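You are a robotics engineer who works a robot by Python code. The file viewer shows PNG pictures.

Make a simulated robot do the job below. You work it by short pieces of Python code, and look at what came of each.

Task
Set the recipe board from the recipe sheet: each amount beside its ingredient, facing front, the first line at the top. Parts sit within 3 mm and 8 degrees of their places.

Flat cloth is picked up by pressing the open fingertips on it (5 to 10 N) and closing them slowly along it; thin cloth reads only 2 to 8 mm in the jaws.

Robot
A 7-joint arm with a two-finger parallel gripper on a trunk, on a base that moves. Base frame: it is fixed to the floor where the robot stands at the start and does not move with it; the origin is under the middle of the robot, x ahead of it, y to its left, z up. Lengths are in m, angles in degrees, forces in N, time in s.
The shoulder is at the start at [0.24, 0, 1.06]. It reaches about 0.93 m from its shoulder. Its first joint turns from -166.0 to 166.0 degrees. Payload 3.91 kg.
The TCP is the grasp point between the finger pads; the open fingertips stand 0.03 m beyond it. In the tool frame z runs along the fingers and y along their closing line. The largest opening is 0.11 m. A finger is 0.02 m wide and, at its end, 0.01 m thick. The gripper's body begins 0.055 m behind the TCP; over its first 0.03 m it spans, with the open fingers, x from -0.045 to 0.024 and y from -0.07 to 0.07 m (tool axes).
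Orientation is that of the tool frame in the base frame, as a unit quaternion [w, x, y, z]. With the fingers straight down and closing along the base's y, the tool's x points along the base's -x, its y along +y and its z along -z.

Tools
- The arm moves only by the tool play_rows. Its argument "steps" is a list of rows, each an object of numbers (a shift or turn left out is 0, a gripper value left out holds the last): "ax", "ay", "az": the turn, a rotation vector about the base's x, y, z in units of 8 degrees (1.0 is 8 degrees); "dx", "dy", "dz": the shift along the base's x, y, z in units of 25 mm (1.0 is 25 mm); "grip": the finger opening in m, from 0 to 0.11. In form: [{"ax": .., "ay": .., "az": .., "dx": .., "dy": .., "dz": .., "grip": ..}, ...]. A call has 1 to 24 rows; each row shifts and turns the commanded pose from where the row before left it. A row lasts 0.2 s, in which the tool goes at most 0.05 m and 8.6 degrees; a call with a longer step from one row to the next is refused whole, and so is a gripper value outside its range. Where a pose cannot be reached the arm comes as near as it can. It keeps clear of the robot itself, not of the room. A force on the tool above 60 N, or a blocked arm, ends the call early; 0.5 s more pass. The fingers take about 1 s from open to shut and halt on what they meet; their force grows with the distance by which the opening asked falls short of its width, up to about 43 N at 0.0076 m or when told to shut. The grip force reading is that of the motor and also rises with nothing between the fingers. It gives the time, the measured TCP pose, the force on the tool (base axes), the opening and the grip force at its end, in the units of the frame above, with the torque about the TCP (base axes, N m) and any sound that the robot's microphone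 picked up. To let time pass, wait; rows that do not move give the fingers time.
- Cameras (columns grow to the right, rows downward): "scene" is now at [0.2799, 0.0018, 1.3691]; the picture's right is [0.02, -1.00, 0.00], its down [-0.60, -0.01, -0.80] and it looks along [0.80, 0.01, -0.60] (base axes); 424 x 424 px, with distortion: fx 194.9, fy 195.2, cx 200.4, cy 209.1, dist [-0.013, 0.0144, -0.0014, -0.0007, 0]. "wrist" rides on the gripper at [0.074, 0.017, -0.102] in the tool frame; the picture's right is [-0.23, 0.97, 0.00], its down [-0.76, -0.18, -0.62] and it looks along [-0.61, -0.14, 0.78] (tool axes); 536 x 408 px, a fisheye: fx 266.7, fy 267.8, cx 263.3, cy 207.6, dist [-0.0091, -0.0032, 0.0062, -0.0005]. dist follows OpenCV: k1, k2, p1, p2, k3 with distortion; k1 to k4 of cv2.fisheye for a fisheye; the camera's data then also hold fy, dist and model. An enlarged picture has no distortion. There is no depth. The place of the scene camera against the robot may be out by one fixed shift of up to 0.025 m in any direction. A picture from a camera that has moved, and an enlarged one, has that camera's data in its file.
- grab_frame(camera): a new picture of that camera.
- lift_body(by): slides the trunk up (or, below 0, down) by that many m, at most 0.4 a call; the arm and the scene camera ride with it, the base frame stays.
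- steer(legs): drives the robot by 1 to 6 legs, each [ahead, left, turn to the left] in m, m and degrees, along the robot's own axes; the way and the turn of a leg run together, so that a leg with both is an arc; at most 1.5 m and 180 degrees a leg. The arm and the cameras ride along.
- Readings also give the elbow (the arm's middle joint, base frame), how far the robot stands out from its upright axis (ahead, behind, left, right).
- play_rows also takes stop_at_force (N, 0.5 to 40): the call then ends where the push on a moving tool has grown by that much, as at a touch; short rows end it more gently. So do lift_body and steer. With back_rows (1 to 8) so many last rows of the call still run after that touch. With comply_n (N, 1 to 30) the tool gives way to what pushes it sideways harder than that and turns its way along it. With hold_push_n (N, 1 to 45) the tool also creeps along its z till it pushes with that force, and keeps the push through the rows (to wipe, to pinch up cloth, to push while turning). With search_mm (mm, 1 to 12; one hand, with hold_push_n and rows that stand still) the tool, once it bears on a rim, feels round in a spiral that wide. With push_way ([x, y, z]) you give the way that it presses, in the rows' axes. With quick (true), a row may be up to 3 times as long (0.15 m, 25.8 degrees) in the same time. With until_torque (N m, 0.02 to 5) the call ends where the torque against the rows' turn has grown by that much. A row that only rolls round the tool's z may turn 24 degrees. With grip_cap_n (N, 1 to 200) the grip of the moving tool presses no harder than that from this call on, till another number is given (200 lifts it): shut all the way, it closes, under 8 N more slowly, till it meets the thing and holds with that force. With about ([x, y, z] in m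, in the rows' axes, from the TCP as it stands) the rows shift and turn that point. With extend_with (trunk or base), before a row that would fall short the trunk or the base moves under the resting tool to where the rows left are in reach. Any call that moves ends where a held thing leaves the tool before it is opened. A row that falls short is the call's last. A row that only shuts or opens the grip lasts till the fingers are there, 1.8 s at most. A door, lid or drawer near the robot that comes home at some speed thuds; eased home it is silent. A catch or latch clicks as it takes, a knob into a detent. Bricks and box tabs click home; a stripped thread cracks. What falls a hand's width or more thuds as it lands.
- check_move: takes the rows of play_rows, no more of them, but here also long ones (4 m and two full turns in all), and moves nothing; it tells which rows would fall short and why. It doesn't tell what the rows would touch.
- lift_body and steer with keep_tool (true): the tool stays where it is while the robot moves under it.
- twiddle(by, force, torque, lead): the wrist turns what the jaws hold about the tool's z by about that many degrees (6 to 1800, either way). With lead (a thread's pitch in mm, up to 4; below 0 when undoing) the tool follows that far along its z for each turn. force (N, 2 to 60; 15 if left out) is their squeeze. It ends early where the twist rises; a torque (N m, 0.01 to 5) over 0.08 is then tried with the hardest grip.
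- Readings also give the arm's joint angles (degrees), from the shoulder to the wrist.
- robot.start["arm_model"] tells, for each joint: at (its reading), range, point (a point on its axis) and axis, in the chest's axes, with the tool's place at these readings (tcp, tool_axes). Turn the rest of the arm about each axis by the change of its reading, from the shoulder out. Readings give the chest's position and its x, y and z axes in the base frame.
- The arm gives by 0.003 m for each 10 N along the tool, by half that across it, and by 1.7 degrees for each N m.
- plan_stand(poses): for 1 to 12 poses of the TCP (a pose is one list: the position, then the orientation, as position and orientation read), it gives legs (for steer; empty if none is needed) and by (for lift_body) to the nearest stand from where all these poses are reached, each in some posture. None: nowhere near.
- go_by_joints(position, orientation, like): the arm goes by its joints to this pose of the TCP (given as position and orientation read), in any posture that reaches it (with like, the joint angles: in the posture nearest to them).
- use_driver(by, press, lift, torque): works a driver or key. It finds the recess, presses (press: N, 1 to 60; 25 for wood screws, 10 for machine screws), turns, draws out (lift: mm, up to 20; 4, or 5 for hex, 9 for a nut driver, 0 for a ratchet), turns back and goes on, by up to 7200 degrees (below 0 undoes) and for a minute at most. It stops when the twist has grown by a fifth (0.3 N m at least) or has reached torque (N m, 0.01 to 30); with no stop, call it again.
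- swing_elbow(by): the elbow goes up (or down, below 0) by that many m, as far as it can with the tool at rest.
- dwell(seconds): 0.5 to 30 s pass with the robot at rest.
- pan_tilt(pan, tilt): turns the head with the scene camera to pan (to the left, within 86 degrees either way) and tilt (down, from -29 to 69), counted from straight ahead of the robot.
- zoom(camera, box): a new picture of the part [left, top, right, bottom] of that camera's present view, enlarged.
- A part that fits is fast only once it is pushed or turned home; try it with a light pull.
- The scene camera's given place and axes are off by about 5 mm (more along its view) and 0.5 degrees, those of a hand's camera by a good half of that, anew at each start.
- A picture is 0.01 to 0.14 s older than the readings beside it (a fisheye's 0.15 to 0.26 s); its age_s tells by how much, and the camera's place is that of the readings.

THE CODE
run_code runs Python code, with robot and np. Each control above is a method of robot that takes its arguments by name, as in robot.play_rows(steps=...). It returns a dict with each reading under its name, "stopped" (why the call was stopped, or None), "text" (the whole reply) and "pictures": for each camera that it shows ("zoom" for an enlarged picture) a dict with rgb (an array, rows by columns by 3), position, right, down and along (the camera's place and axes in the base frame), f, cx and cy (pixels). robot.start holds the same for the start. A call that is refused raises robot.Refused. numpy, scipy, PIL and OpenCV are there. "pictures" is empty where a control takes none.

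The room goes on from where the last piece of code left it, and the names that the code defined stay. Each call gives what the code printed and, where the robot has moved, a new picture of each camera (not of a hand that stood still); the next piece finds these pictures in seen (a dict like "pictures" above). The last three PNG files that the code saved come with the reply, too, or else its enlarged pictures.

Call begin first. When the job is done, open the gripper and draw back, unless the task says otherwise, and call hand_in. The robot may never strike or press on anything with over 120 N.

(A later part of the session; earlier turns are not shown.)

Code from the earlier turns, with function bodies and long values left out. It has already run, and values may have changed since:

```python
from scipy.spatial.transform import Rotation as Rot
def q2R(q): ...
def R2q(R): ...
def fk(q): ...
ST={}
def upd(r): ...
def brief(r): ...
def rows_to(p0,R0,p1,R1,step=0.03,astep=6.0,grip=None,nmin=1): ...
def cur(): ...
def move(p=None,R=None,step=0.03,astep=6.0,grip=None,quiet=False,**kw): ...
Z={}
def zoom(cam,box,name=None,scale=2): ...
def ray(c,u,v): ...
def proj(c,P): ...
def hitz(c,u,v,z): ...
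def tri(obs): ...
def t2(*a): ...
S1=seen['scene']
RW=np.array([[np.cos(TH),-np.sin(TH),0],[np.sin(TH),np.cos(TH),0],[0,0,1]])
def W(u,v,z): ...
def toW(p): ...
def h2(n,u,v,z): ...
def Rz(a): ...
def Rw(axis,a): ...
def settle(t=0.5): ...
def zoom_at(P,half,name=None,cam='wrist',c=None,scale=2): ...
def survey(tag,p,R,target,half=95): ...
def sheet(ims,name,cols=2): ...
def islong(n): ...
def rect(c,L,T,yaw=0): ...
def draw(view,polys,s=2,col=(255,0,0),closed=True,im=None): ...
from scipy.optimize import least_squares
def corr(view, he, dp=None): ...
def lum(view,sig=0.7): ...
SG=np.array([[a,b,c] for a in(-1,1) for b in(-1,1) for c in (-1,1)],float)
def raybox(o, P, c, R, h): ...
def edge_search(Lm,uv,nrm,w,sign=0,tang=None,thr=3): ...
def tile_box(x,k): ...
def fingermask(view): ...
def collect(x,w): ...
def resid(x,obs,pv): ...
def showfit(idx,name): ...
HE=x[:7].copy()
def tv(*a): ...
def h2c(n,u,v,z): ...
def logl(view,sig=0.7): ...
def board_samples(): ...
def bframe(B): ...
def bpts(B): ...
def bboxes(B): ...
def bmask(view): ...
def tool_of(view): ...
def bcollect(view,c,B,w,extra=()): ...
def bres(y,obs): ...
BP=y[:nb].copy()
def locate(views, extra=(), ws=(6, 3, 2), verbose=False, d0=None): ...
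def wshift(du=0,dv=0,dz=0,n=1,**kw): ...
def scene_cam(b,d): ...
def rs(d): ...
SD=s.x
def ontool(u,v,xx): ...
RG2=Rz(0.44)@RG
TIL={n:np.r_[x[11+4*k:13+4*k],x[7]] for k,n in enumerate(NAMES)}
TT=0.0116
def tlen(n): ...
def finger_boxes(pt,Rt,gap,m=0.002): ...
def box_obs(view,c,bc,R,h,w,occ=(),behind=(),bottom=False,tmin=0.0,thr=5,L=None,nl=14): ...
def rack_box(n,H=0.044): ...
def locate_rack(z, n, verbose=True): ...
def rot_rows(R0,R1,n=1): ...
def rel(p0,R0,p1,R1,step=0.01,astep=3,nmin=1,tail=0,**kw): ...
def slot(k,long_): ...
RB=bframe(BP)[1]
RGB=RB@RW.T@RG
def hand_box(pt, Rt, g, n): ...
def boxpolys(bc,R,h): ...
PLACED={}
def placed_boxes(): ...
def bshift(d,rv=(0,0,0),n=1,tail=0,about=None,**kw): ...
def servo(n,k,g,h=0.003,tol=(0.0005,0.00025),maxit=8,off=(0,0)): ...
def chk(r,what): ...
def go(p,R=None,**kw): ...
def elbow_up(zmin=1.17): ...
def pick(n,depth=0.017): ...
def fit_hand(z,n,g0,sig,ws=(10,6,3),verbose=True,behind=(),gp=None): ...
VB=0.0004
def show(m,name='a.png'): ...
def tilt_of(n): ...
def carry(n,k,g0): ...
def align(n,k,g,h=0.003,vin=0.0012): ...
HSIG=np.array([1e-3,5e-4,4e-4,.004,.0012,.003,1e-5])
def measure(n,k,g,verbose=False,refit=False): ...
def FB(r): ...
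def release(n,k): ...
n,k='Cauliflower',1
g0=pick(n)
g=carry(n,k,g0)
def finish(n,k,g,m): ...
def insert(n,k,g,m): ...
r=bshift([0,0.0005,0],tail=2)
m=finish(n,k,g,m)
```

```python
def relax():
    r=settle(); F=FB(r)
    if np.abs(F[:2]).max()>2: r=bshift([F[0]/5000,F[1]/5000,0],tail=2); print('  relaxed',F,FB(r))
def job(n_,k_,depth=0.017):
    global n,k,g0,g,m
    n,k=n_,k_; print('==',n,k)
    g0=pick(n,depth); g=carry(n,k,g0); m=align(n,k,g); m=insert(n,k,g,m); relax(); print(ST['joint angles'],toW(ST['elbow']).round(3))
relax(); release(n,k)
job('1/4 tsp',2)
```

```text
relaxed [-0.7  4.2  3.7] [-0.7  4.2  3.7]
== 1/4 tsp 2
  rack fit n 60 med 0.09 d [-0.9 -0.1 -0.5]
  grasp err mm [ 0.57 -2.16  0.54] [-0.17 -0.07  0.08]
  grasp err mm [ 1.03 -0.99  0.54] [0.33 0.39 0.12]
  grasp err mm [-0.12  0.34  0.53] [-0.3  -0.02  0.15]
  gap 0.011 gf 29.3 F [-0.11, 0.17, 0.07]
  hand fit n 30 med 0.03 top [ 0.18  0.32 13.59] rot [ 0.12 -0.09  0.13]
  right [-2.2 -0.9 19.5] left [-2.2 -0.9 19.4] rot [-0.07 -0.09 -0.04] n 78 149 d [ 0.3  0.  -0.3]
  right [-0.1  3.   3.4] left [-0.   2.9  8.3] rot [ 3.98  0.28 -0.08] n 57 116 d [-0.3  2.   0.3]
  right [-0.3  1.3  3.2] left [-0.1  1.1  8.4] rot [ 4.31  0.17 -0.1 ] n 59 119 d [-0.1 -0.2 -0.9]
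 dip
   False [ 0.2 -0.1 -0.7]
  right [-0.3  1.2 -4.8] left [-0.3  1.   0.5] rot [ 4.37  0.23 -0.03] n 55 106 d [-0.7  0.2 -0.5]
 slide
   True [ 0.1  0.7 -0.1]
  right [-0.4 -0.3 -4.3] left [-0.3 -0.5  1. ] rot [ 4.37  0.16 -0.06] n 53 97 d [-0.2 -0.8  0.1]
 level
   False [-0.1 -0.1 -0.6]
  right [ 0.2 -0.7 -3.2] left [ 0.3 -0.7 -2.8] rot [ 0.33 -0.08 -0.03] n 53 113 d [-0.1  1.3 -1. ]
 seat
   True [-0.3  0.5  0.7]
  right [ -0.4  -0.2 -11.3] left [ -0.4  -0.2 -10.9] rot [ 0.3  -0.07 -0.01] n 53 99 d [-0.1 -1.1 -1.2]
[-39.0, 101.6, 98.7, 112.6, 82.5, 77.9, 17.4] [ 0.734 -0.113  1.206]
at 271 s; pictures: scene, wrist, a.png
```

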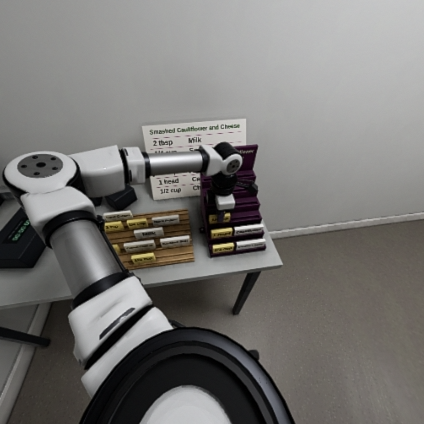

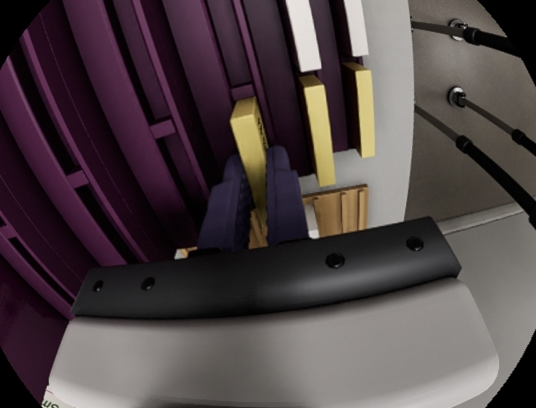

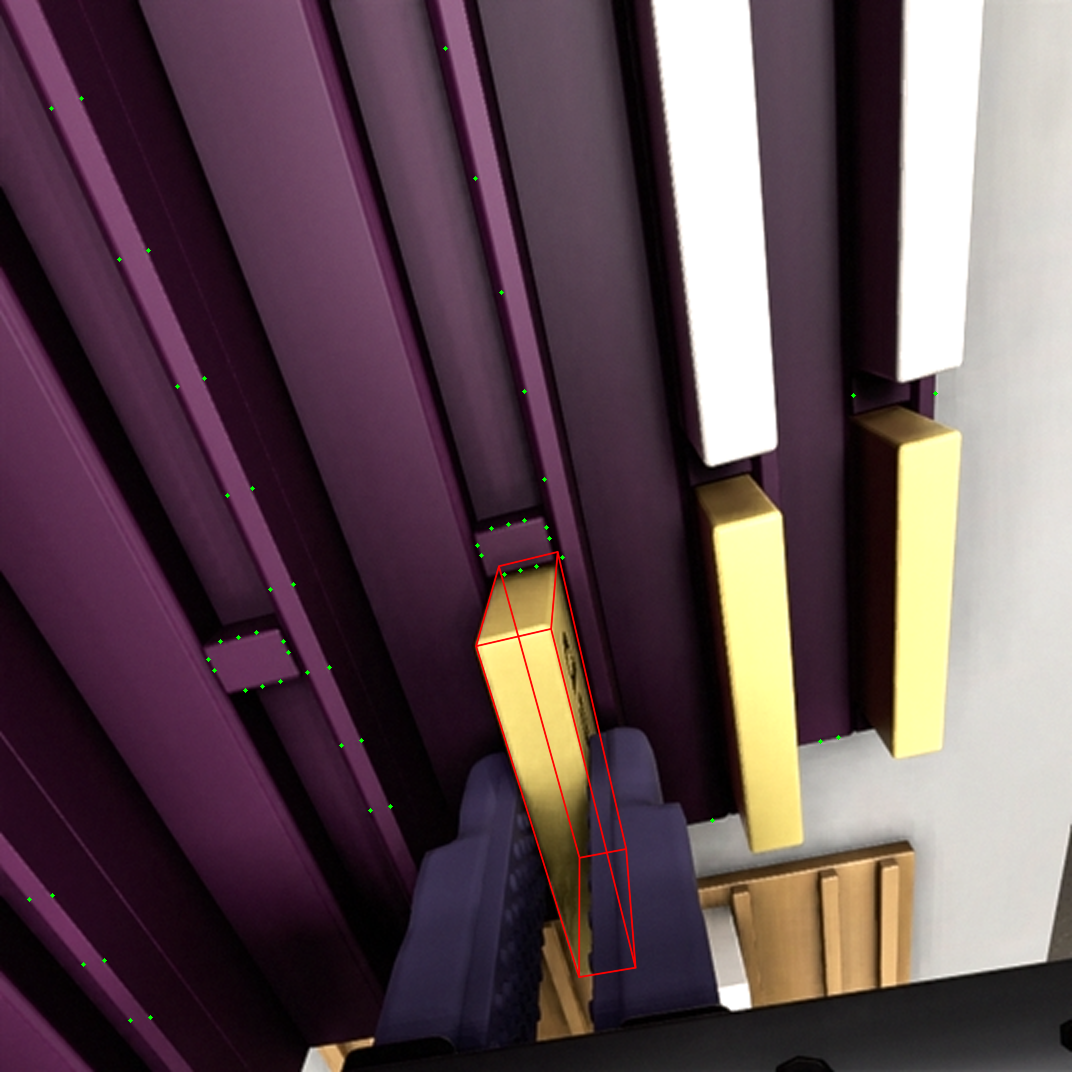

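```python
release(n,k)
job('Black Pepper',2)
```

```text
== Black Pepper 2
  rack fit n 40 med 0.16 d [-0.2 -1.7 -1.2]
  grasp err mm [ 1.76 -0.89  1.24] [ 0.14 -0.28  0.17]
  grasp err mm [ 0.87 -0.68  0.53] [0.12 0.17 0.19]
  gap 0.0111 gf 29.0 F [0.21, 0.41, -0.03]
  hand fit n 34 med 0.18 top [-0.61  0.34 13.53] rot [0.06 0.08 0.21]
  right [-0.7  0.1 17.2] left [-0.6  0.1 17.3] rot [ 0.08 -0.   -0.06] n 30 42 d [-0.4  0.2 -1.3]
  right [-0.7 -0.7  3.1] left [-0.8 -0.8  8.3] rot [ 3.01 -0.45  0.05] n 20 31 d [ 1.7  0.1 -2.1]
  right [-0.8  0.5  2.6] left [-0.7  0.4  8. ] rot [ 3.14  0.09 -0.02] n 20 31 d [ 1.2  0.7 -1.2]
  right [0.5 1.5 2.4] left [0.4 1.4 8. ] rot [3.25 0.14 0.03] n 27 38 d [-0.7 -0.  -0.6]
 dip
   False [-0.1 -0.1 -0.8]
  right [ 0.5  0.5 -3.4] left [0.4 0.4 2.2] rot [3.2  0.14 0.02] n 23 33 d [-0.6  0.6 -1.2]
 slide
   False [-0.4  1.4 -0.5]
  right [-0.1 -0.4 -3.6] left [ 0.7 -0.6  1.4] rot [ 2.91  0.53 -0.45] n 15 25 d [ 0.3  1.1 -0.8]
 level
   False [ 0.9  0.3 -0.3]
  right [-0.6 -0.8 -3.4] left [-0.4 -0.8 -3.2] rot [ 0.15  0.29 -0.17] n 18 27 d [-0.3  0.1 -0.4]
 seat
   False [0.1 2.2 4.7]
  right [ -0.5  -0.8 -11.4] left [ -0.2  -0.8 -11.2] rot [ 0.09  0.4  -0.19] n 15 26 d [ 0.6  0.8 -1.1]
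[-24.3, 101.7, 100.1, 104.5, 80.6, 77.7, 11.3] [ 0.772 -0.193  1.206]
at 302 s; pictures: scene, wrist, a.png
```

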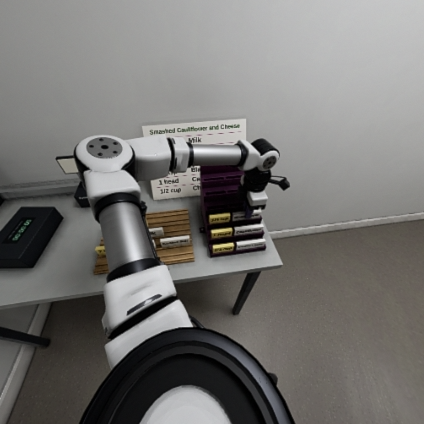

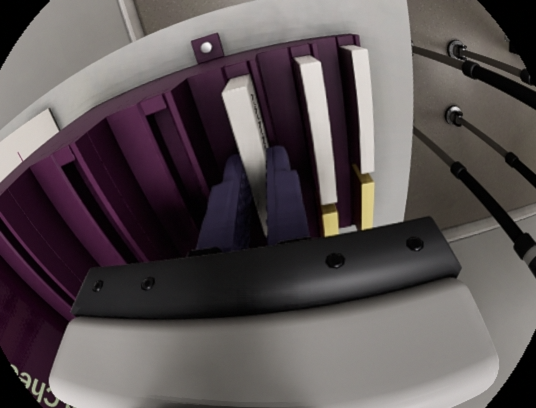

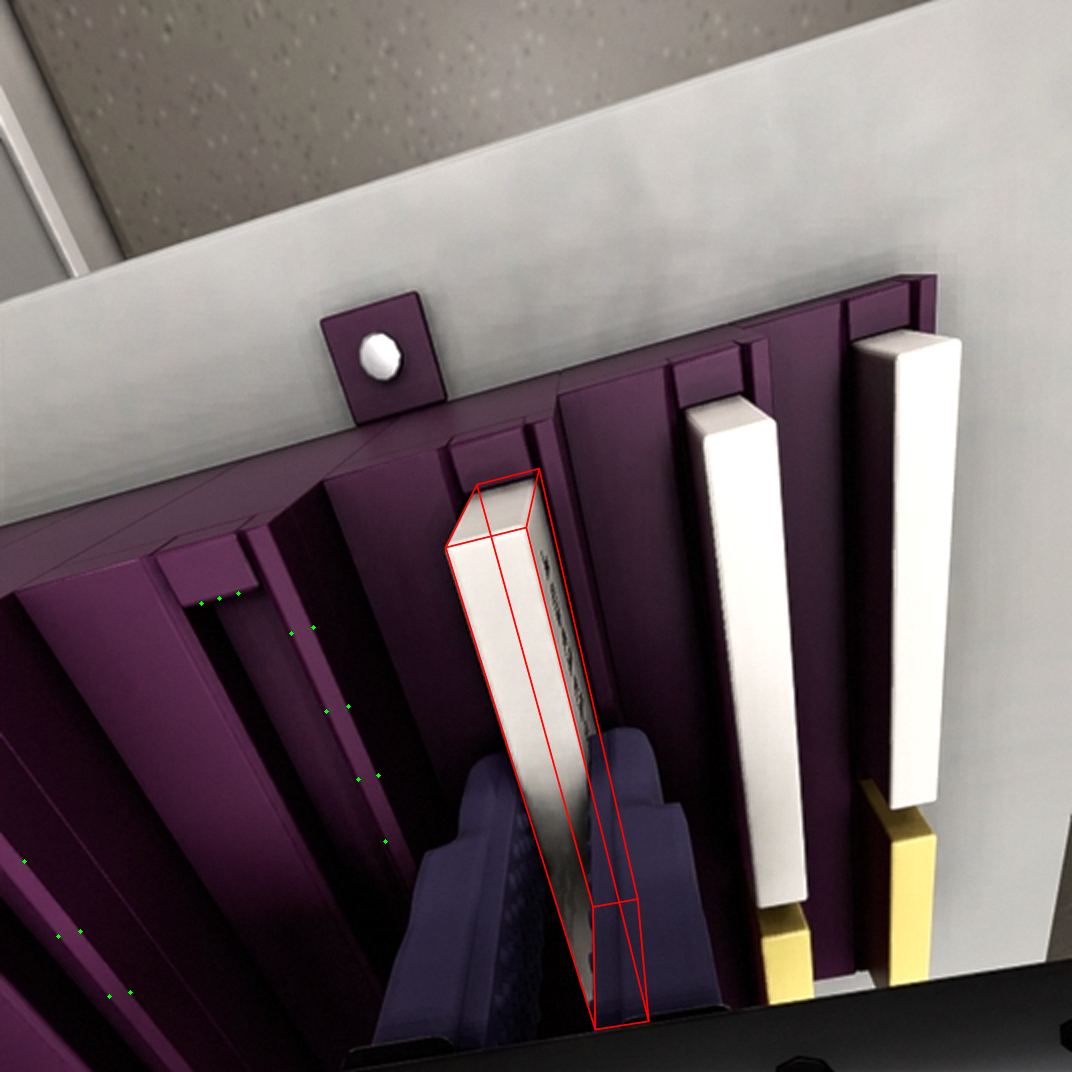

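```python
release(n,k)
HM=0.0427
POFF={}
def pbox(nm,q,H=0.026):
    # q: du,dv,dz of the top centre against the seated place, lean about v
    R=RB@Rot.from_rotvec([q[4],q[3],q[5]]).as_matrix(); top=slot(PLACED[nm],islong(nm))+RB@(np.array(q[:3])+[0,0,HM-0.0118])
    return top-R[:,2]*H/2,R,np.array([TT/2,tlen(nm)/2,H/2])
def fit_placed(vs,names=None,verbose=True):
    cams=[]
    for z in vs:
        pt,Rt=tool_of(z); occ=finger_boxes(pt,Rt,z['gap'])
        d,cs,ob=locate(z,extra=occ+[(a,b,c+0.002) for a,b,c in placed_boxes()],verbose=verbose); cams.append((cs[0],occ))
    for nm in (names or PLACED):
        q=np.zeros(6); others=[pbox(o_,np.zeros(6),0.04) for o_ in PLACED if o_!=nm]
        for w in (7,4,2.5):
            obs=[box_obs(z,c,*pbox(nm,q),w,occ+bboxes(BP),others,tmin=.45) for z,(c,occ) in zip(vs,cams)]
            def res(q):
                bc,R,h=pbox(nm,q)
                return np.concatenate([np.sum((proj(c,bc+(loc*h)@R.T)-uv)*nr,1) for (c,_),(loc,uv,nr) in zip(cams,obs) if len(loc)]+[q/np.array([.003,.003,.005,.04,.04,.04])*0.3])
            s=least_squares(res,q,loss='soft_l1',f_scale=0.4,x_scale=1e-3); q=s.x
        POFF[nm]=q
        if verbose: print('%-15s'%nm,'top off mm',(q[:3]*1e3).round(1),'deg',np.degrees(q[3:]).round(1),'n',len(s.fun)-6,'med',np.median(np.abs(s.fun)).round(2))
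    return cams
def bview(p,R,tgt,half=105):
    go(p,R); settle(); z=zoom_at(tgt,half); z['gap']=ST['finger_gap']; return z
go(W(0.85,-0.53,1.03),RGB); go(W(0.85,-0.50,1.08),RGB,grip=0.09)
va=bview(W(0.85,-0.47,1.08),RGB,W(0.87,-0.49,0.88))
vb=bview(W(0.82,-0.49,1.08),Rz(-70)@RGB,W(0.86,-0.49,0.88))
cams=fit_placed([va,vb])
sheet([draw(c,[P for nm in PLACED for P in [ (lambda b:(b[0]+(SG[[1,3,7,5]]*b[2])@b[1].T)@RW)(pbox(nm,POFF[nm]))]],1) for c,_ in cams],'a.png')
go(W(0.83,-0.47,1.08),RGB)
```

```text
n 144 med 0.15 d(mm,W) [-0.4   0.5  -0.33] rot [-0.03 -0.02  0.02] sd [0.18 0.18 0.09]
  n 103 med 0.11 d(mm,W) [-0.18  0.81  0.24] rot [ 0.03  0.01 -0.14] sd [0.18 0.27 0.12]
1/2 cup         top off mm [-0.3  0.8  0.5] deg [ 0.8 -0.2 -0.1] n 64 med 0.08
Cheddar Cheese  top off mm [ 0.3 -0.6  1.2] deg [3.2 0.3 0.1] n 76 med 0.16
1 head          top off mm [-0.2 -0.5  0.4] deg [0.6 0.4 0.2] n 64 med 0.11
Cauliflower     top off mm [-0.1 -0.6  0.8] deg [1.2 0.  0.1] n 76 med 0.2
1/4 tsp         top off mm [-0.2  0.3 -0. ] deg [ 0.  -0.1 -0.1] n 52 med 0.06
Black Pepper    top off mm [-0.4 -0.6  0.6] deg [-0.5 -0.2 -0.1] n 72 med 0.16
at 315 s; pictures: scene, wrist, a.png
```

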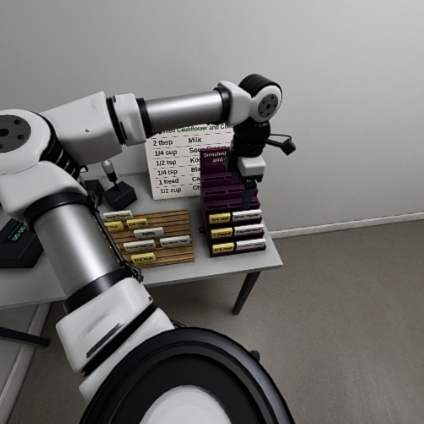

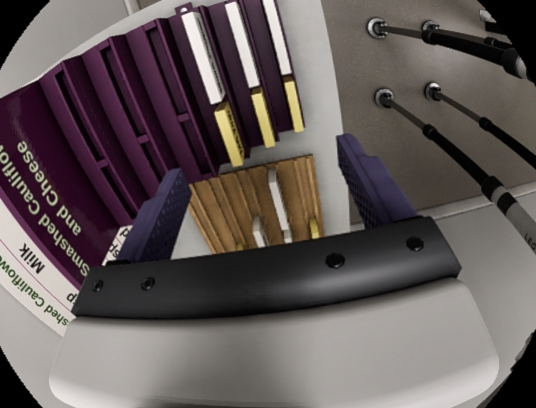

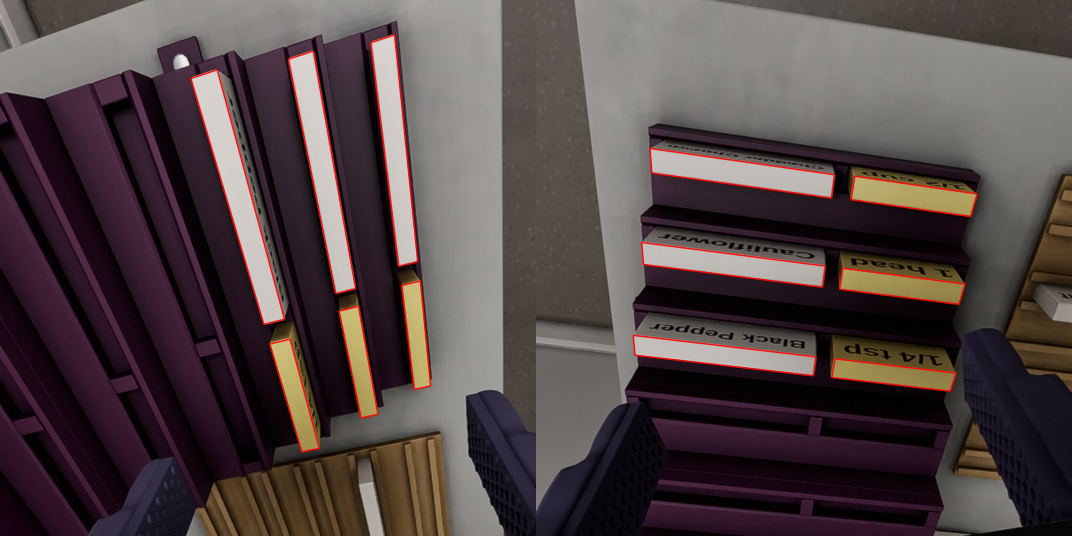

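```python
def qof(nm):
    q=np.zeros(6); q[:3]=POFF[nm][:3] if nm in POFF else [-0.0002,-0.0004,0.0004]; return q
def locate2(views,occ,ws=(6,3,2),verbose=False):
    d=np.zeros(6); P=bpts(BP); base=[corr(v,HE) for v in views]
    pb={nm:pbox(nm,qof(nm),0.004) for nm in PLACED}; big={nm:pbox(nm,qof(nm),0.04) for nm in PLACED}
    extra=list(occ)+[(a,b,c+0.002) for a,b,c in big.values()]; bb=bboxes(BP)
    for w in ws:
        obs=[];tob=[]
        for v,b in zip(views,base):
            c=scene_cam(b,d); ww=w*max(1,v['f']/550); obs.append(bcollect(v,c,BP,ww,extra)); Ps=[];U=[];N=[]
            for nm,(bc,R,h) in big.items():
                if (bc-c['position'])@c['along']<0.05: continue
                loc,uv,nr=box_obs(v,c,bc,R,h,ww,bb,list(occ)+[big[o_] for o_ in big if o_!=nm],nl=7)
                kp=loc[:,2]>0.999
                Ps.append(bc+(loc[kp]*h)@R.T);U.append(uv[kp]);N.append(nr[kp])
            tob.append((np.vstack(Ps),np.vstack(U),np.vstack(N)) if Ps else (np.zeros((0,3)),np.zeros((0,2)),np.zeros((0,2))))
        def res(d):
            out=[]
            for b,o,t_ in zip(base,obs,tob):
                c=scene_cam(b,d); sc=max(1,b['f']/550)
                if len(o[0]): out.append(np.sum((proj(c,P[o[0]])-o[1])*o[2],1)/sc)
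                if len(t_[0]): out.append(0.4*np.sum((proj(c,t_[0])-t_[1])*t_[2],1)/sc)
            return np.concatenate(out+[d[:3]/0.003,d[3:]/0.0015])
        s=least_squares(res,d,loss='soft_l1',f_scale=0.3,x_scale=1e-3); d=s.x
    return d,[scene_cam(b,d) for b in base],obs,tob,np.median(np.abs(s.fun))
def measure(n,k,g,verbose=False,refit=False):
    za=zoom('wrist',[130,0,380,250]); zb=zoom('wrist',[20,20,240,240] if k<3 else [260,0,480,220])
    for kk in('position','right','down','along'): zb[kk]=za[kk]
    if refit: g,_=fit_hand(za,n,g,HSIG,ws=(6,3),verbose=verbose,behind=placed_boxes())
    pt,Rt=tool_of(za); hb=hand_box(pt,Rt,g,n)
    d,cs,ob,tob,med=locate2([za,zb],[(hb[0],hb[1],hb[2]+0.002)]+finger_boxes(pt,Rt,0.012))
    Rd=Rot.from_rotvec(d[3:]).as_matrix(); c0=corr(za,HE)['position']
    pv=c0+d[:3]+Rd@(pt-c0); Rv=Rd@Rt
    bc,R,h=hand_box(pv,Rv,g,n); bot=bc-R[:,2]*h[2]; S=slot(k,islong(n))
    cr=bot-R[:,1]*h[1]; cl=bot+R[:,1]*h[1]
    e=RB.T@(bot-S)-[0,VB,0]; eR=RB.T@(cr-S)+[0,h[1]-VB,0]; eL=RB.T@(cl-S)-[0,h[1]+VB,0]
    er=np.degrees(Rot.from_matrix(RB.T@R).as_rotvec())
    print('  right',(eR*1e3).round(1),'left',(eL*1e3).round(1),'rot',er.round(2),'n',len(ob[0][0])+len(ob[1][0]),len(tob[0][0])+len(tob[1][0]),'med',med.round(2),'d',(toW(d[:3])*1e3).round(1))
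    return dict(e=e,eR=eR,eL=eL,er=er,pv=pv,Rv=Rv,g=g,z=za,bot=bot,R=R,cr=cr,cam=cs[0],ob=ob[0],box=(bc,R,h),tob=tob[0])
job('1/2 tsp',3)
```

```text
== 1/2 tsp 3
  rack fit n 74 med 0.11 d [ 0.5  0.7 -1. ]
  grasp err mm [-1.17 -1.49  1.35] [ 0.08  0.02 -0.17]
  grasp err mm [-0.06 -0.69  0.36] [0.11 0.04 0.42]
  gap 0.0108 gf 29.7 F [-0.08, -0.25, -0.29]
  hand fit n 30 med 0.06 top [-0.7   0.33 13.29] rot [-0.01 -0.06  0.15]
  right [-1.4  0.3 19.3] left [-1.3  0.3 19.1] rot [-0.18  0.1  -0.13] n 92 163 med 0.12 d [ 0.4 -0.7  0.5]
  right [1.5 1.5 3.1] left [1.7 1.3 8.1] rot [ 4.18  0.02 -0.12] n 83 142 med 0.13 d [ 0.1  0.8 -0.6]
  right [0.1 0.7 2.9] left [0.3 0.5 7.9] rot [ 4.11  0.03 -0.16] n 75 145 med 0.12 d [ 1.7  0.6 -0.5]
 dip
   False [ 1.  -0.3 -0.6]
  right [-0.6  0.1 -3.9] left [-0.4 -0.   1. ] rot [ 4.07 -0.09 -0.11] n 68 137 med 0.13 d [ 0.4  0.2 -0.8]
 slide
   True [ 2.2  1.3 -0.1]
  right [-0.6 -0.4 -4. ] left [-0.4 -0.6  1. ] rot [ 4.11  0.01 -0.15] n 68 139 med 0.11 d [ 0.3  0.1 -0.8]
 level
   False [-0.6  0.2 -0.5]
  right [-0.6 -0.7 -3.7] left [-0.4 -0.7 -3.3] rot [ 0.31  0.05 -0.12] n 70 150 med 0.13 d [ 0.6  0.3 -0.2]
 seat
   True [0.9 0.9 0.6]
  right [ -0.5  -0.4 -11.1] left [ -0.4  -0.4 -10.7] rot [ 0.28  0.08 -0.11] n 66 142 med 0.14 d [0.2 0.5 0.4]
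[-37.2, 96.6, 91.4, 104.4, 84.1, 87.2, 22.4] [ 0.745 -0.119  1.18 ]
at 344 s; pictures: scene, wrist, a.png
```

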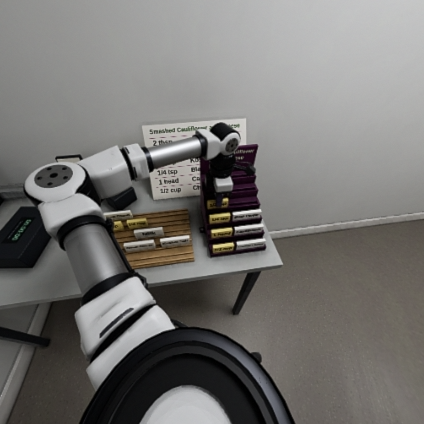

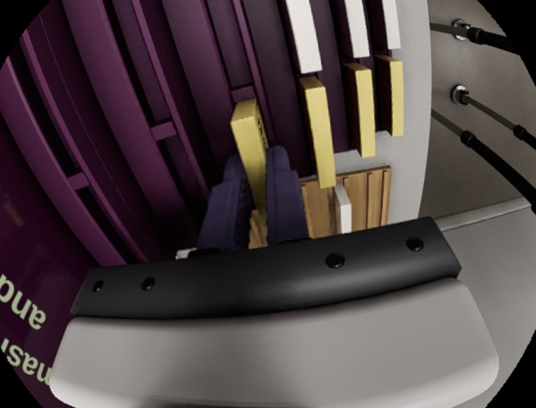

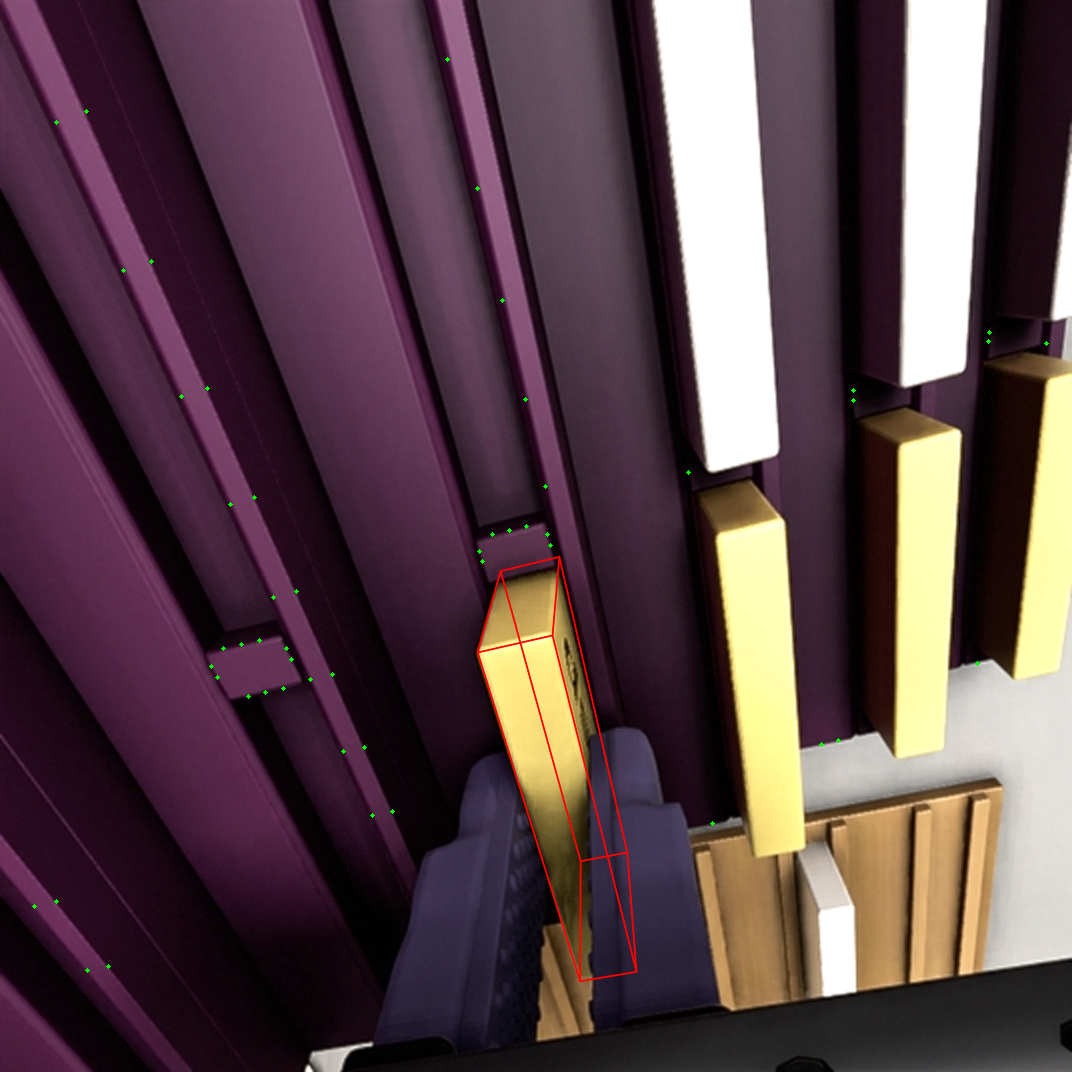

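```python
release(n,k)
job('Kosher Salt',3)
```

```text
== Kosher Salt 3
  rack fit n 22 med 0.08 d [-0.8 -0.7  0.3]
  grasp err mm [ 0.44 -0.73  1.96] [ 0.1  -0.06  0.05]
  grasp err mm [ 0.86 -0.06 -3.04] [-0.44 -0.12 -0.52]
  grasp err mm [-0.38 -0.04  1.41] [0.   0.41 0.07]
  gap 0.0112 gf 28.0 F [-0.16, -0.44, -0.11]
  hand fit n 34 med 0.19 top [ 0.07  0.36 14.54] rot [0.58 0.08 0.23]
  right [-1.3 -2.1 15.7] left [-0.9 -2.1 15.9] rot [ 0.09 -0.7  -0.23] n 31 92 med 0.07 d [-1.1  0.1 -0.9]
  right [-0.8  1.6  3.3] left [-0.3  1.5  7.6] rot [ 2.5   0.12 -0.25] n 24 90 med 0.06 d [ 0.3 -0.5  0.7]
  right [-0.5  0.8  3.3] left [-0.8  0.7  8.5] rot [3.01 0.08 0.19] n 31 90 med 0.09 d [-1.  0.  0.]
 dip
   False [-0.5 -0.1 -0.6]
  right [ 0.7  1.6 -3.7] left [0.3 1.5 1.4] rot [2.97 0.04 0.19] n 31 88 med 0.1 d [ 0.6 -0.9 -0.7]
 slide
   True [0.6 1.9 1.2]
  right [ 0.4 -0.5 -4. ] left [-0.  -0.6  1.3] rot [3.07 0.08 0.24] n 24 68 med 0.09 d [-0.2  0.3  1.2]
 level
   False [-0.1  0.9 -0.8]
  right [ 0.6 -0.7 -5.1] left [ 0.3 -0.7 -4.2] rot [0.48 0.26 0.2 ] n 29 70 med 0.1 d [-0.2 -1.4 -0.8]
 seat
   True [-0.2  0.6  0.3]
  right [  0.7   0.1 -11.3] left [  0.3   0.1 -11.1] rot [0.1  0.2  0.22] n 21 54 med 0.08 d [ 1.5 -0.7 -0.7]
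[-23.5, 96.0, 92.4, 96.2, 83.6, 87.4, 16.6] [ 0.778 -0.197  1.181]
at 377 s; pictures: scene, wrist, a.png
```

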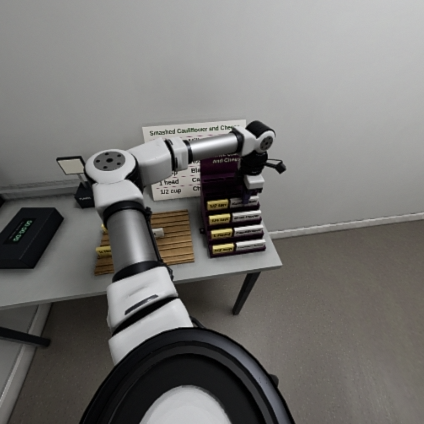

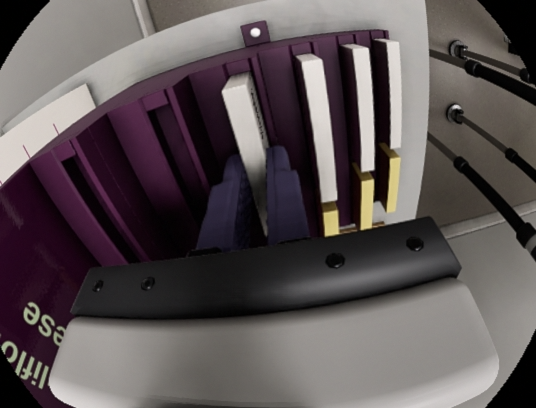

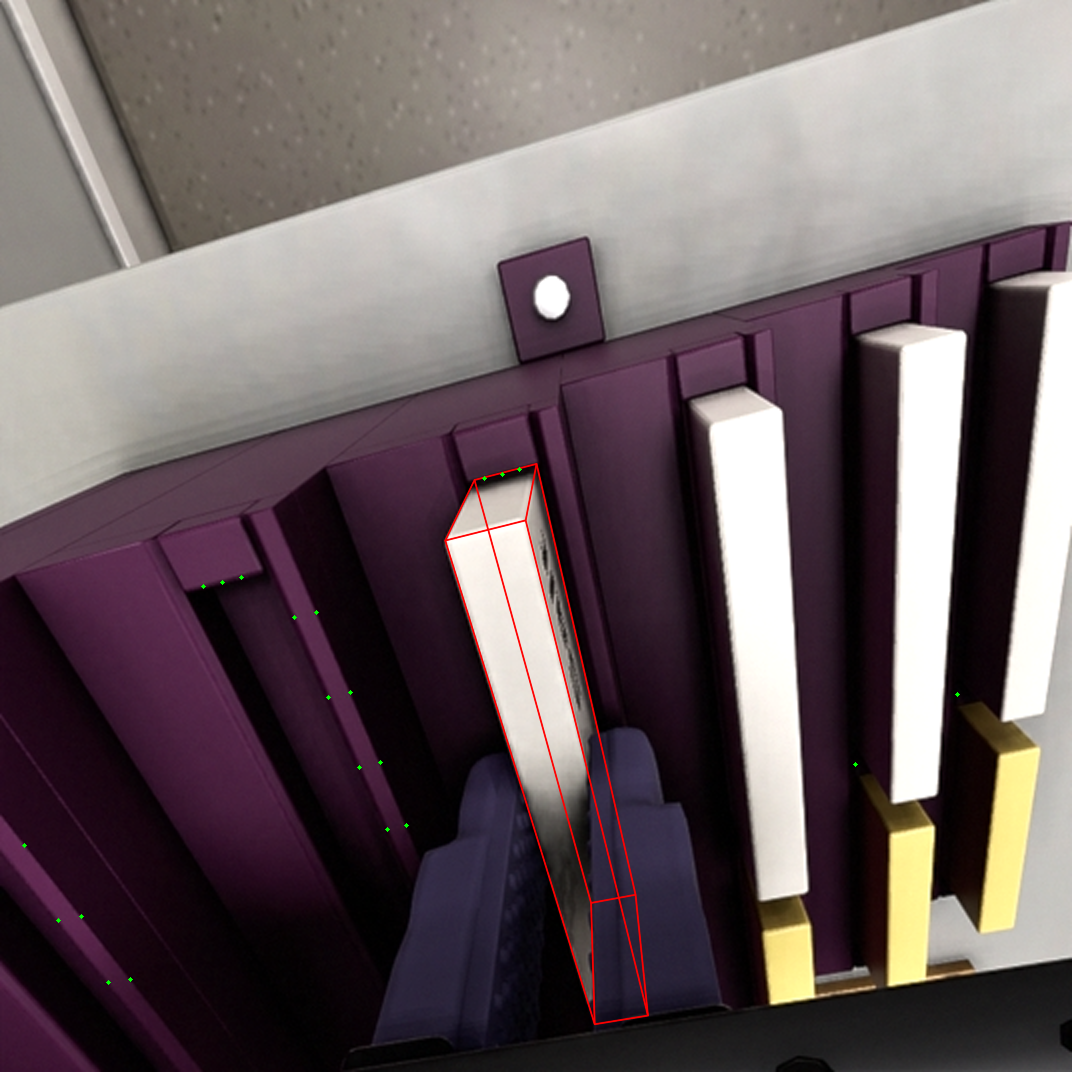

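```python
release(n,k)
job('1/4 cup',4)
```

```text
== 1/4 cup 4
  rack fit n 53 med 0.12 d [ 0.4 -1.2  0.4]
  grasp err mm [-0.04  0.21  1.5 ] [-0.13  0.12  0.34]
  gap 0.0111 gf 30.1 F [0.44, 0.03, -0.12]
  hand fit n 30 med 0.02 top [-0.05  0.29 14.54] rot [ 0.2  -0.08  0.13]
  right [-1.7 -2.  18.1] left [-1.5 -2.  18.2] rot [ 0.07  0.01 -0.15] n 80 171 med 0.16 d [-0.6 -0.8 -1.7]
  right [ 0.7 -0.6  3.9] left [ 0.3 -0.8  8.8] rot [4.03 0.01 0.33] n 66 156 med 0.15 d [ 1.  -0.6  0. ]
  right [0.1 1.5 3.2] left [0.3 1.4 8. ] rot [ 3.96  0.07 -0.15] n 72 152 med 0.14 d [-0.4  0.9  0.3]
 dip
   False [-0.  -0.1 -0.7]
  right [ 0.6  2.2 -4.4] left [0.8 2.1 0.3] rot [ 3.97  0.06 -0.15] n 70 149 med 0.15 d [ 0.5 -0.4  1.1]
 slide
   False [-0.1  0.2 -0.3]
  right [ 0.4 -0.3 -4.5] left [ 0.5 -0.5  0.3] rot [ 3.99 -0.01 -0.16] n 67 149 med 0.14 d [ 0.3  0.5 -1.1]
 level
   False [-0.5  1.5 -0.1]
  right [ 0.7 -0.7 -4. ] left [ 0.9 -0.7 -3.1] rot [ 0.72 -0.28 -0.18] n 67 162 med 0.16 d [-0.2 -0.2 -0.1]
 seat
   True [-2.1  2.5  4.4]
  right [  0.7  -0.8 -11.2] left [  0.8  -0.8 -11.4] rot [-0.14 -0.08 -0.07] n 69 154 med 0.16 d [ 0.5  0.3 -0.7]
[-34.2, 98.8, 90.4, 94.9, 81.1, 88.7, 28.6] [ 0.749 -0.135  1.198]
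at 409 s; pictures: scene, wrist, a.png
```

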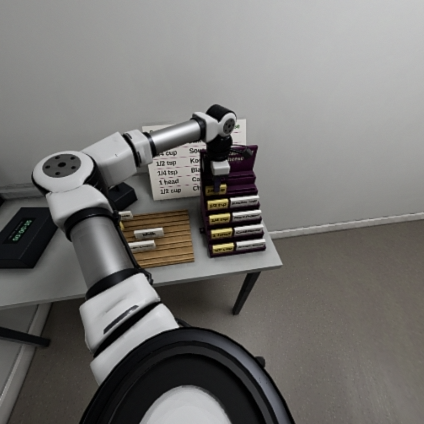

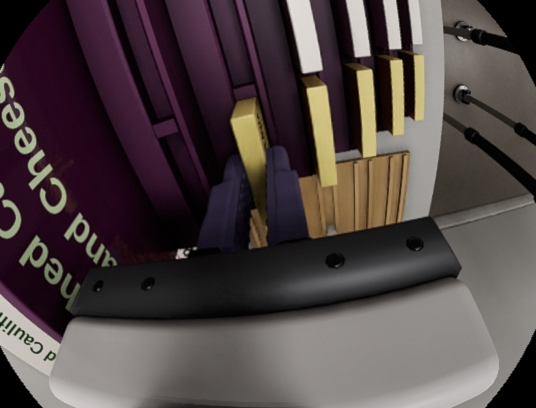

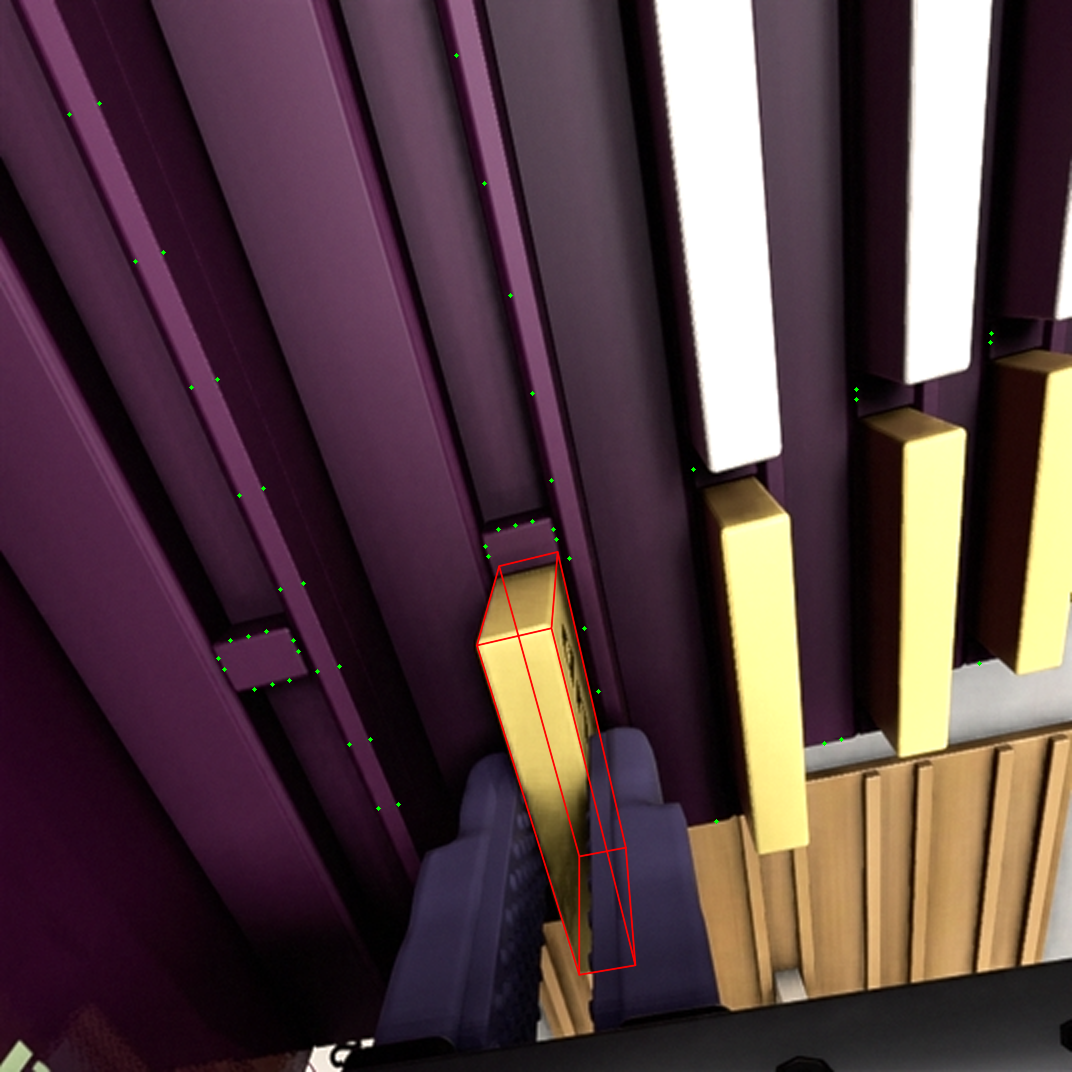

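```python
release(n,k)
p=toW(ST['position']); go(W(p[0]-0.02,-0.25,p[2]),RG2,grip=0.03)
t=TIL['Sour Cream']; go(W(t[0]-0.05,t[1]-0.06,1.02),RG2); settle()
ca=robot.grab_frame(camera='wrist')['pictures']['wrist']
go(W(t[0]-0.05,t[1],0.97),RG2); settle()
cb=robot.grab_frame(camera='wrist')['pictures']['wrist']
ims=[]
for c in (ca,cb):
    ims.append(draw(corr(c,HE),[[[1.093,-0.075,0.86],[1.093,-0.075,1.032]],[[1.052,-0.0625,0.92],[1.052,-0.0625,0.97]]],1,closed=False))
sheet(ims,'a.png'); print(ST['joint angles'],toW(ST['elbow']))
```

```text
[-69.7, 94.5, 89.9, 88.0, 85.5, 90.2, 71.2] [0.59287642 0.01761258 1.1682    ]
at 418 s; pictures: scene, wrist, a.png
```

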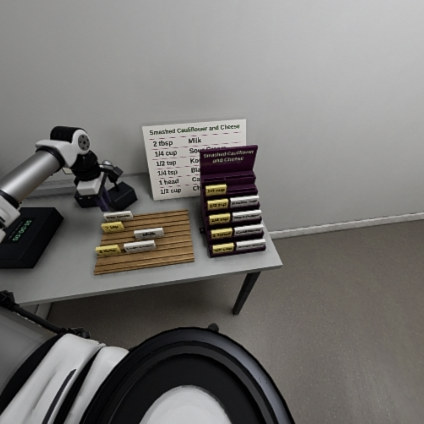

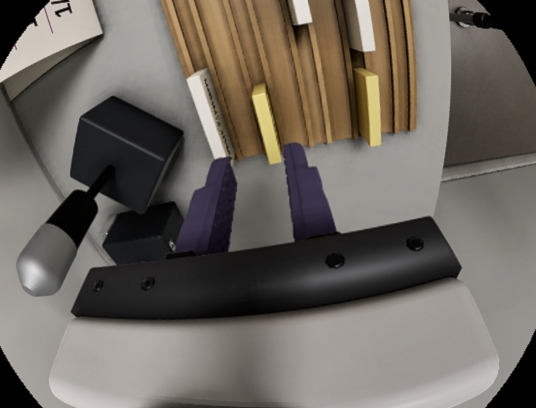

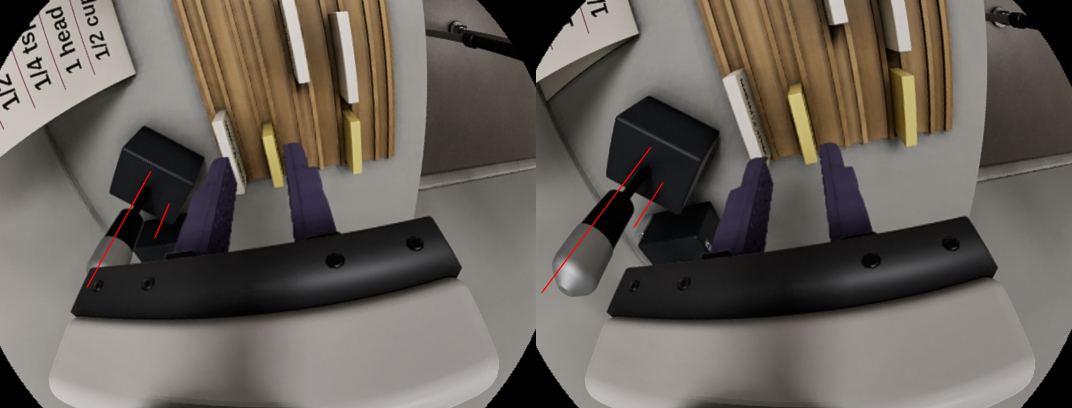

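```python
A,B=corr(ca,HE),corr(cb,HE)
P,e=tri([(A,145,182),(B,108,172)]); print('stem foot',toW(P).round(4),e)
P,e=tri([(A,133,209),(B,88,195)]); print('head bottom',toW(P).round(4),e)
zs_=Z['r1']
# axis from the scene picture and the wrist picture
c1=scene_cam(S1,SD)
P,e=tri([(c1,139,184),(B,42,265)]); print('head centre',toW(P).round(4),e)
for uv in [(17,262),(70,270),(76,246),(42,224)]:
    o_,d=ray(B,*uv); print(uv,np.linalg.norm(np.cross(P-o_,d)).round(4))
print('base corner',toW(hitz(B,183,133,0.85)).round(3),toW(hitz(B,183,133,0.80)).round(3))
```

```text
stem foot [ 1.1157 -0.0539  0.8551] [0.005002984230863387, 0.005002984230863375]
head bottom [ 1.1053 -0.058   0.9122] [0.000701454718319802, 0.0007014547183200668]
head centre [ 1.0887 -0.0639  1.0009] [0.0002182324108439036, 0.00021823241084415238]
(17, 262) 0.0182
(70, 270) 0.02
(76, 246) 0.0278
(42, 224) 0.0262
base corner [ 1.022 -0.064  0.85 ] [ 1.043 -0.047  0.8  ]
at 418 s; pictures: none, as the robot has not moved
```

```python
zA=zoom('wrist',[60,50,250,240],'micA')
P,e=tri([(A,204,158),(B,183,133)]); print(toW(P).round(4),e)
cr=scene_cam(Z['r1'],SD)
P,e=tri([(cr,(268+.5)/2-.5,(131+.5)/2-.5),(B,183,133)]); print('top corner',toW(P).round(4),e)
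```

```text
[ 1.0395 -0.0499  0.8077] [8.143094635580135e-05, 8.143094635599789e-05]
top corner [ 0.9935 -0.0789  0.9164] [0.006116322556610946, 0.006116322556611127]
at 418 s; pictures: micA.png
```

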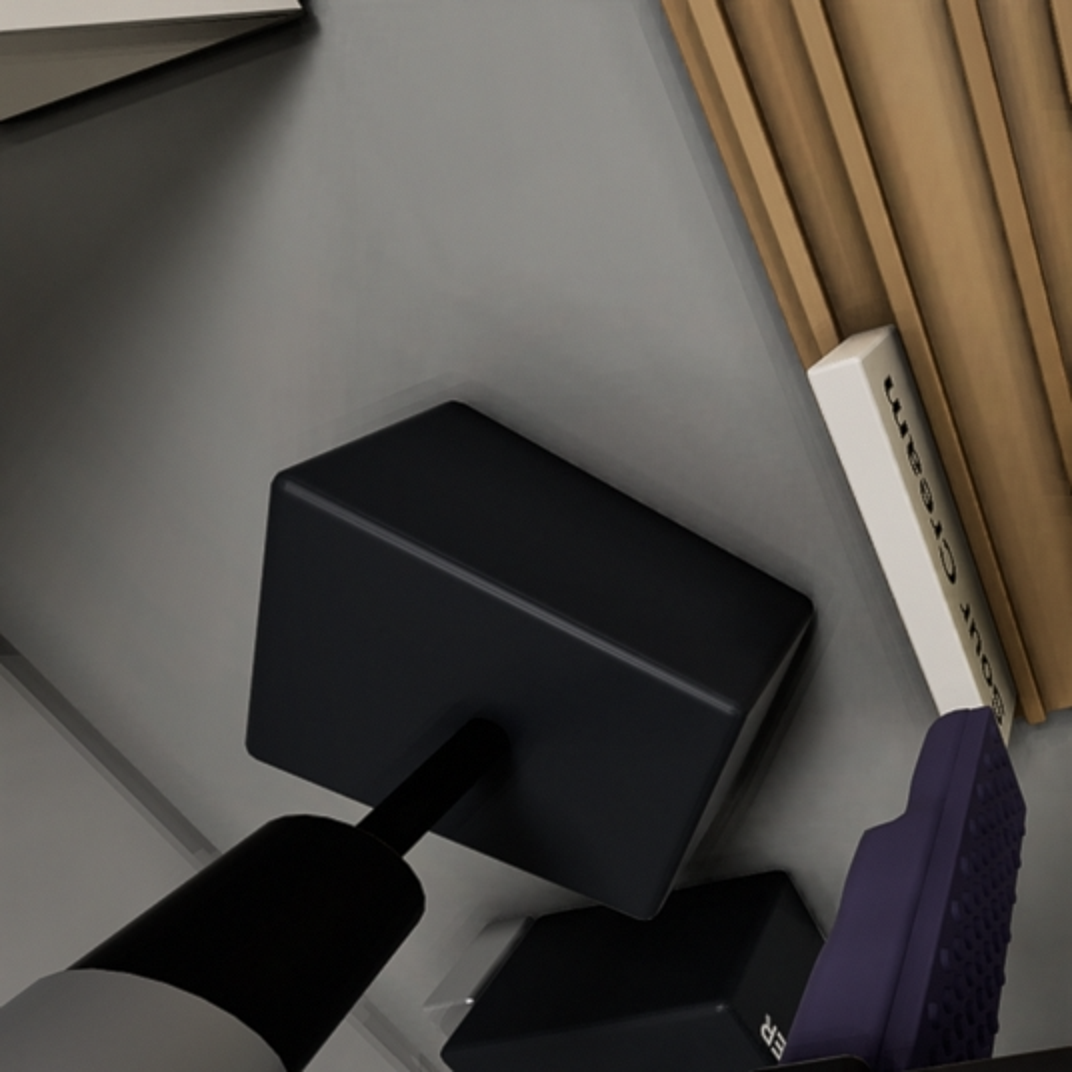

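```python
r=upd(robot.swing_elbow(by=0.04))
r=move(W(t[0]-0.001,t[1],0.97),RG2,step=0.006,stop_at_force=3)
assert not r['stopped']
job('Sour Cream',4)
```

```text
pos [0.9735, 0.2067, 0.971] q [0.0, 0.798, -0.603, -0.001] F [-0.1, -0.5, 0.8] T [0.0, -0.01, -0.02] gap 0.0298 gf 0.1 stopped None
   ! joints allow a turn about the tool's z of: [90.0, -260.0]
== Sour Cream 4
  rack fit n 58 med 0.08 d [ 0.6 -1.6  0.5]
  grasp err mm [-1.23 -0.43  1.86] [ 0.03 -0.1   0.36]
  grasp err mm [ 1.14 -0.56  0.89] [-0.04 -0.04 -0.16]
  grasp err mm [ 0.3   0.44 -0.09] [ 0.1  -0.03 -0.19]
  gap 0.0109 gf 28.8 F [-0.15, 0.08, -0.08]
  hand fit n 34 med 0.2 top [ 0.58  0.22 12.85] rot [-0.07  0.03  0.14]
  right [ 0.  -2.7 19.6] left [-0.3 -2.7 19.3] rot [-0.14  0.16  0.17] n 17 101 med 0.11 d [ 1.1 -0.  -0.6]
  right [-0.7  2.2  3.7] left [-0.4  2.   8.7] rot [ 2.88 -0.26 -0.19] n 17 92 med 0.12 d [ 0.1 -0.2 -0.4]
  right [0.4 2.1 2.9] left [0.6 1.9 8.1] rot [ 3.   -0.33 -0.12] n 24 90 med 0.13 d [-0.1 -0.2 -0.4]
 dip
   False [-0.9  0.   0.4]
  right [ 1.1  1.2 -2.6] left [1.3 1.1 2.3] rot [ 2.87 -0.22 -0.16] n 24 83 med 0.11 d [ 0.6 -0.6 -0.2]
 slide
   True [-0.3  0.5 -0.9]
  right [ 0.7  0.1 -3.9] left [ 0.9 -0.   1.2] rot [ 2.94 -0.23 -0.08] n 20 83 med 0.11 d [-0.9 -0.5 -0.9]
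 level
   False [ 0.3 -0.3 -0.8]
  right [ 0.3  0.4 -5.3] left [ 0.5  0.4 -4.2] rot [ 0.67 -0.11 -0.14] n 12 64 med 0.12 d [ 0.7  1.  -0.2]
 seat
   False [0.3 0.8 4.6]
  right [ -0.6  -0.8 -11. ] left [ -0.4  -0.8 -11.2] rot [-0.12 -0.23 -0.13] n 13 63 med 0.13 d [-0.5 -0.7  0.2]
[-20.8, 103.5, 96.7, 87.9, 76.4, 83.8, 23.8] [ 0.777 -0.217  1.225]
at 449 s; pictures: scene, wrist, a.png
```

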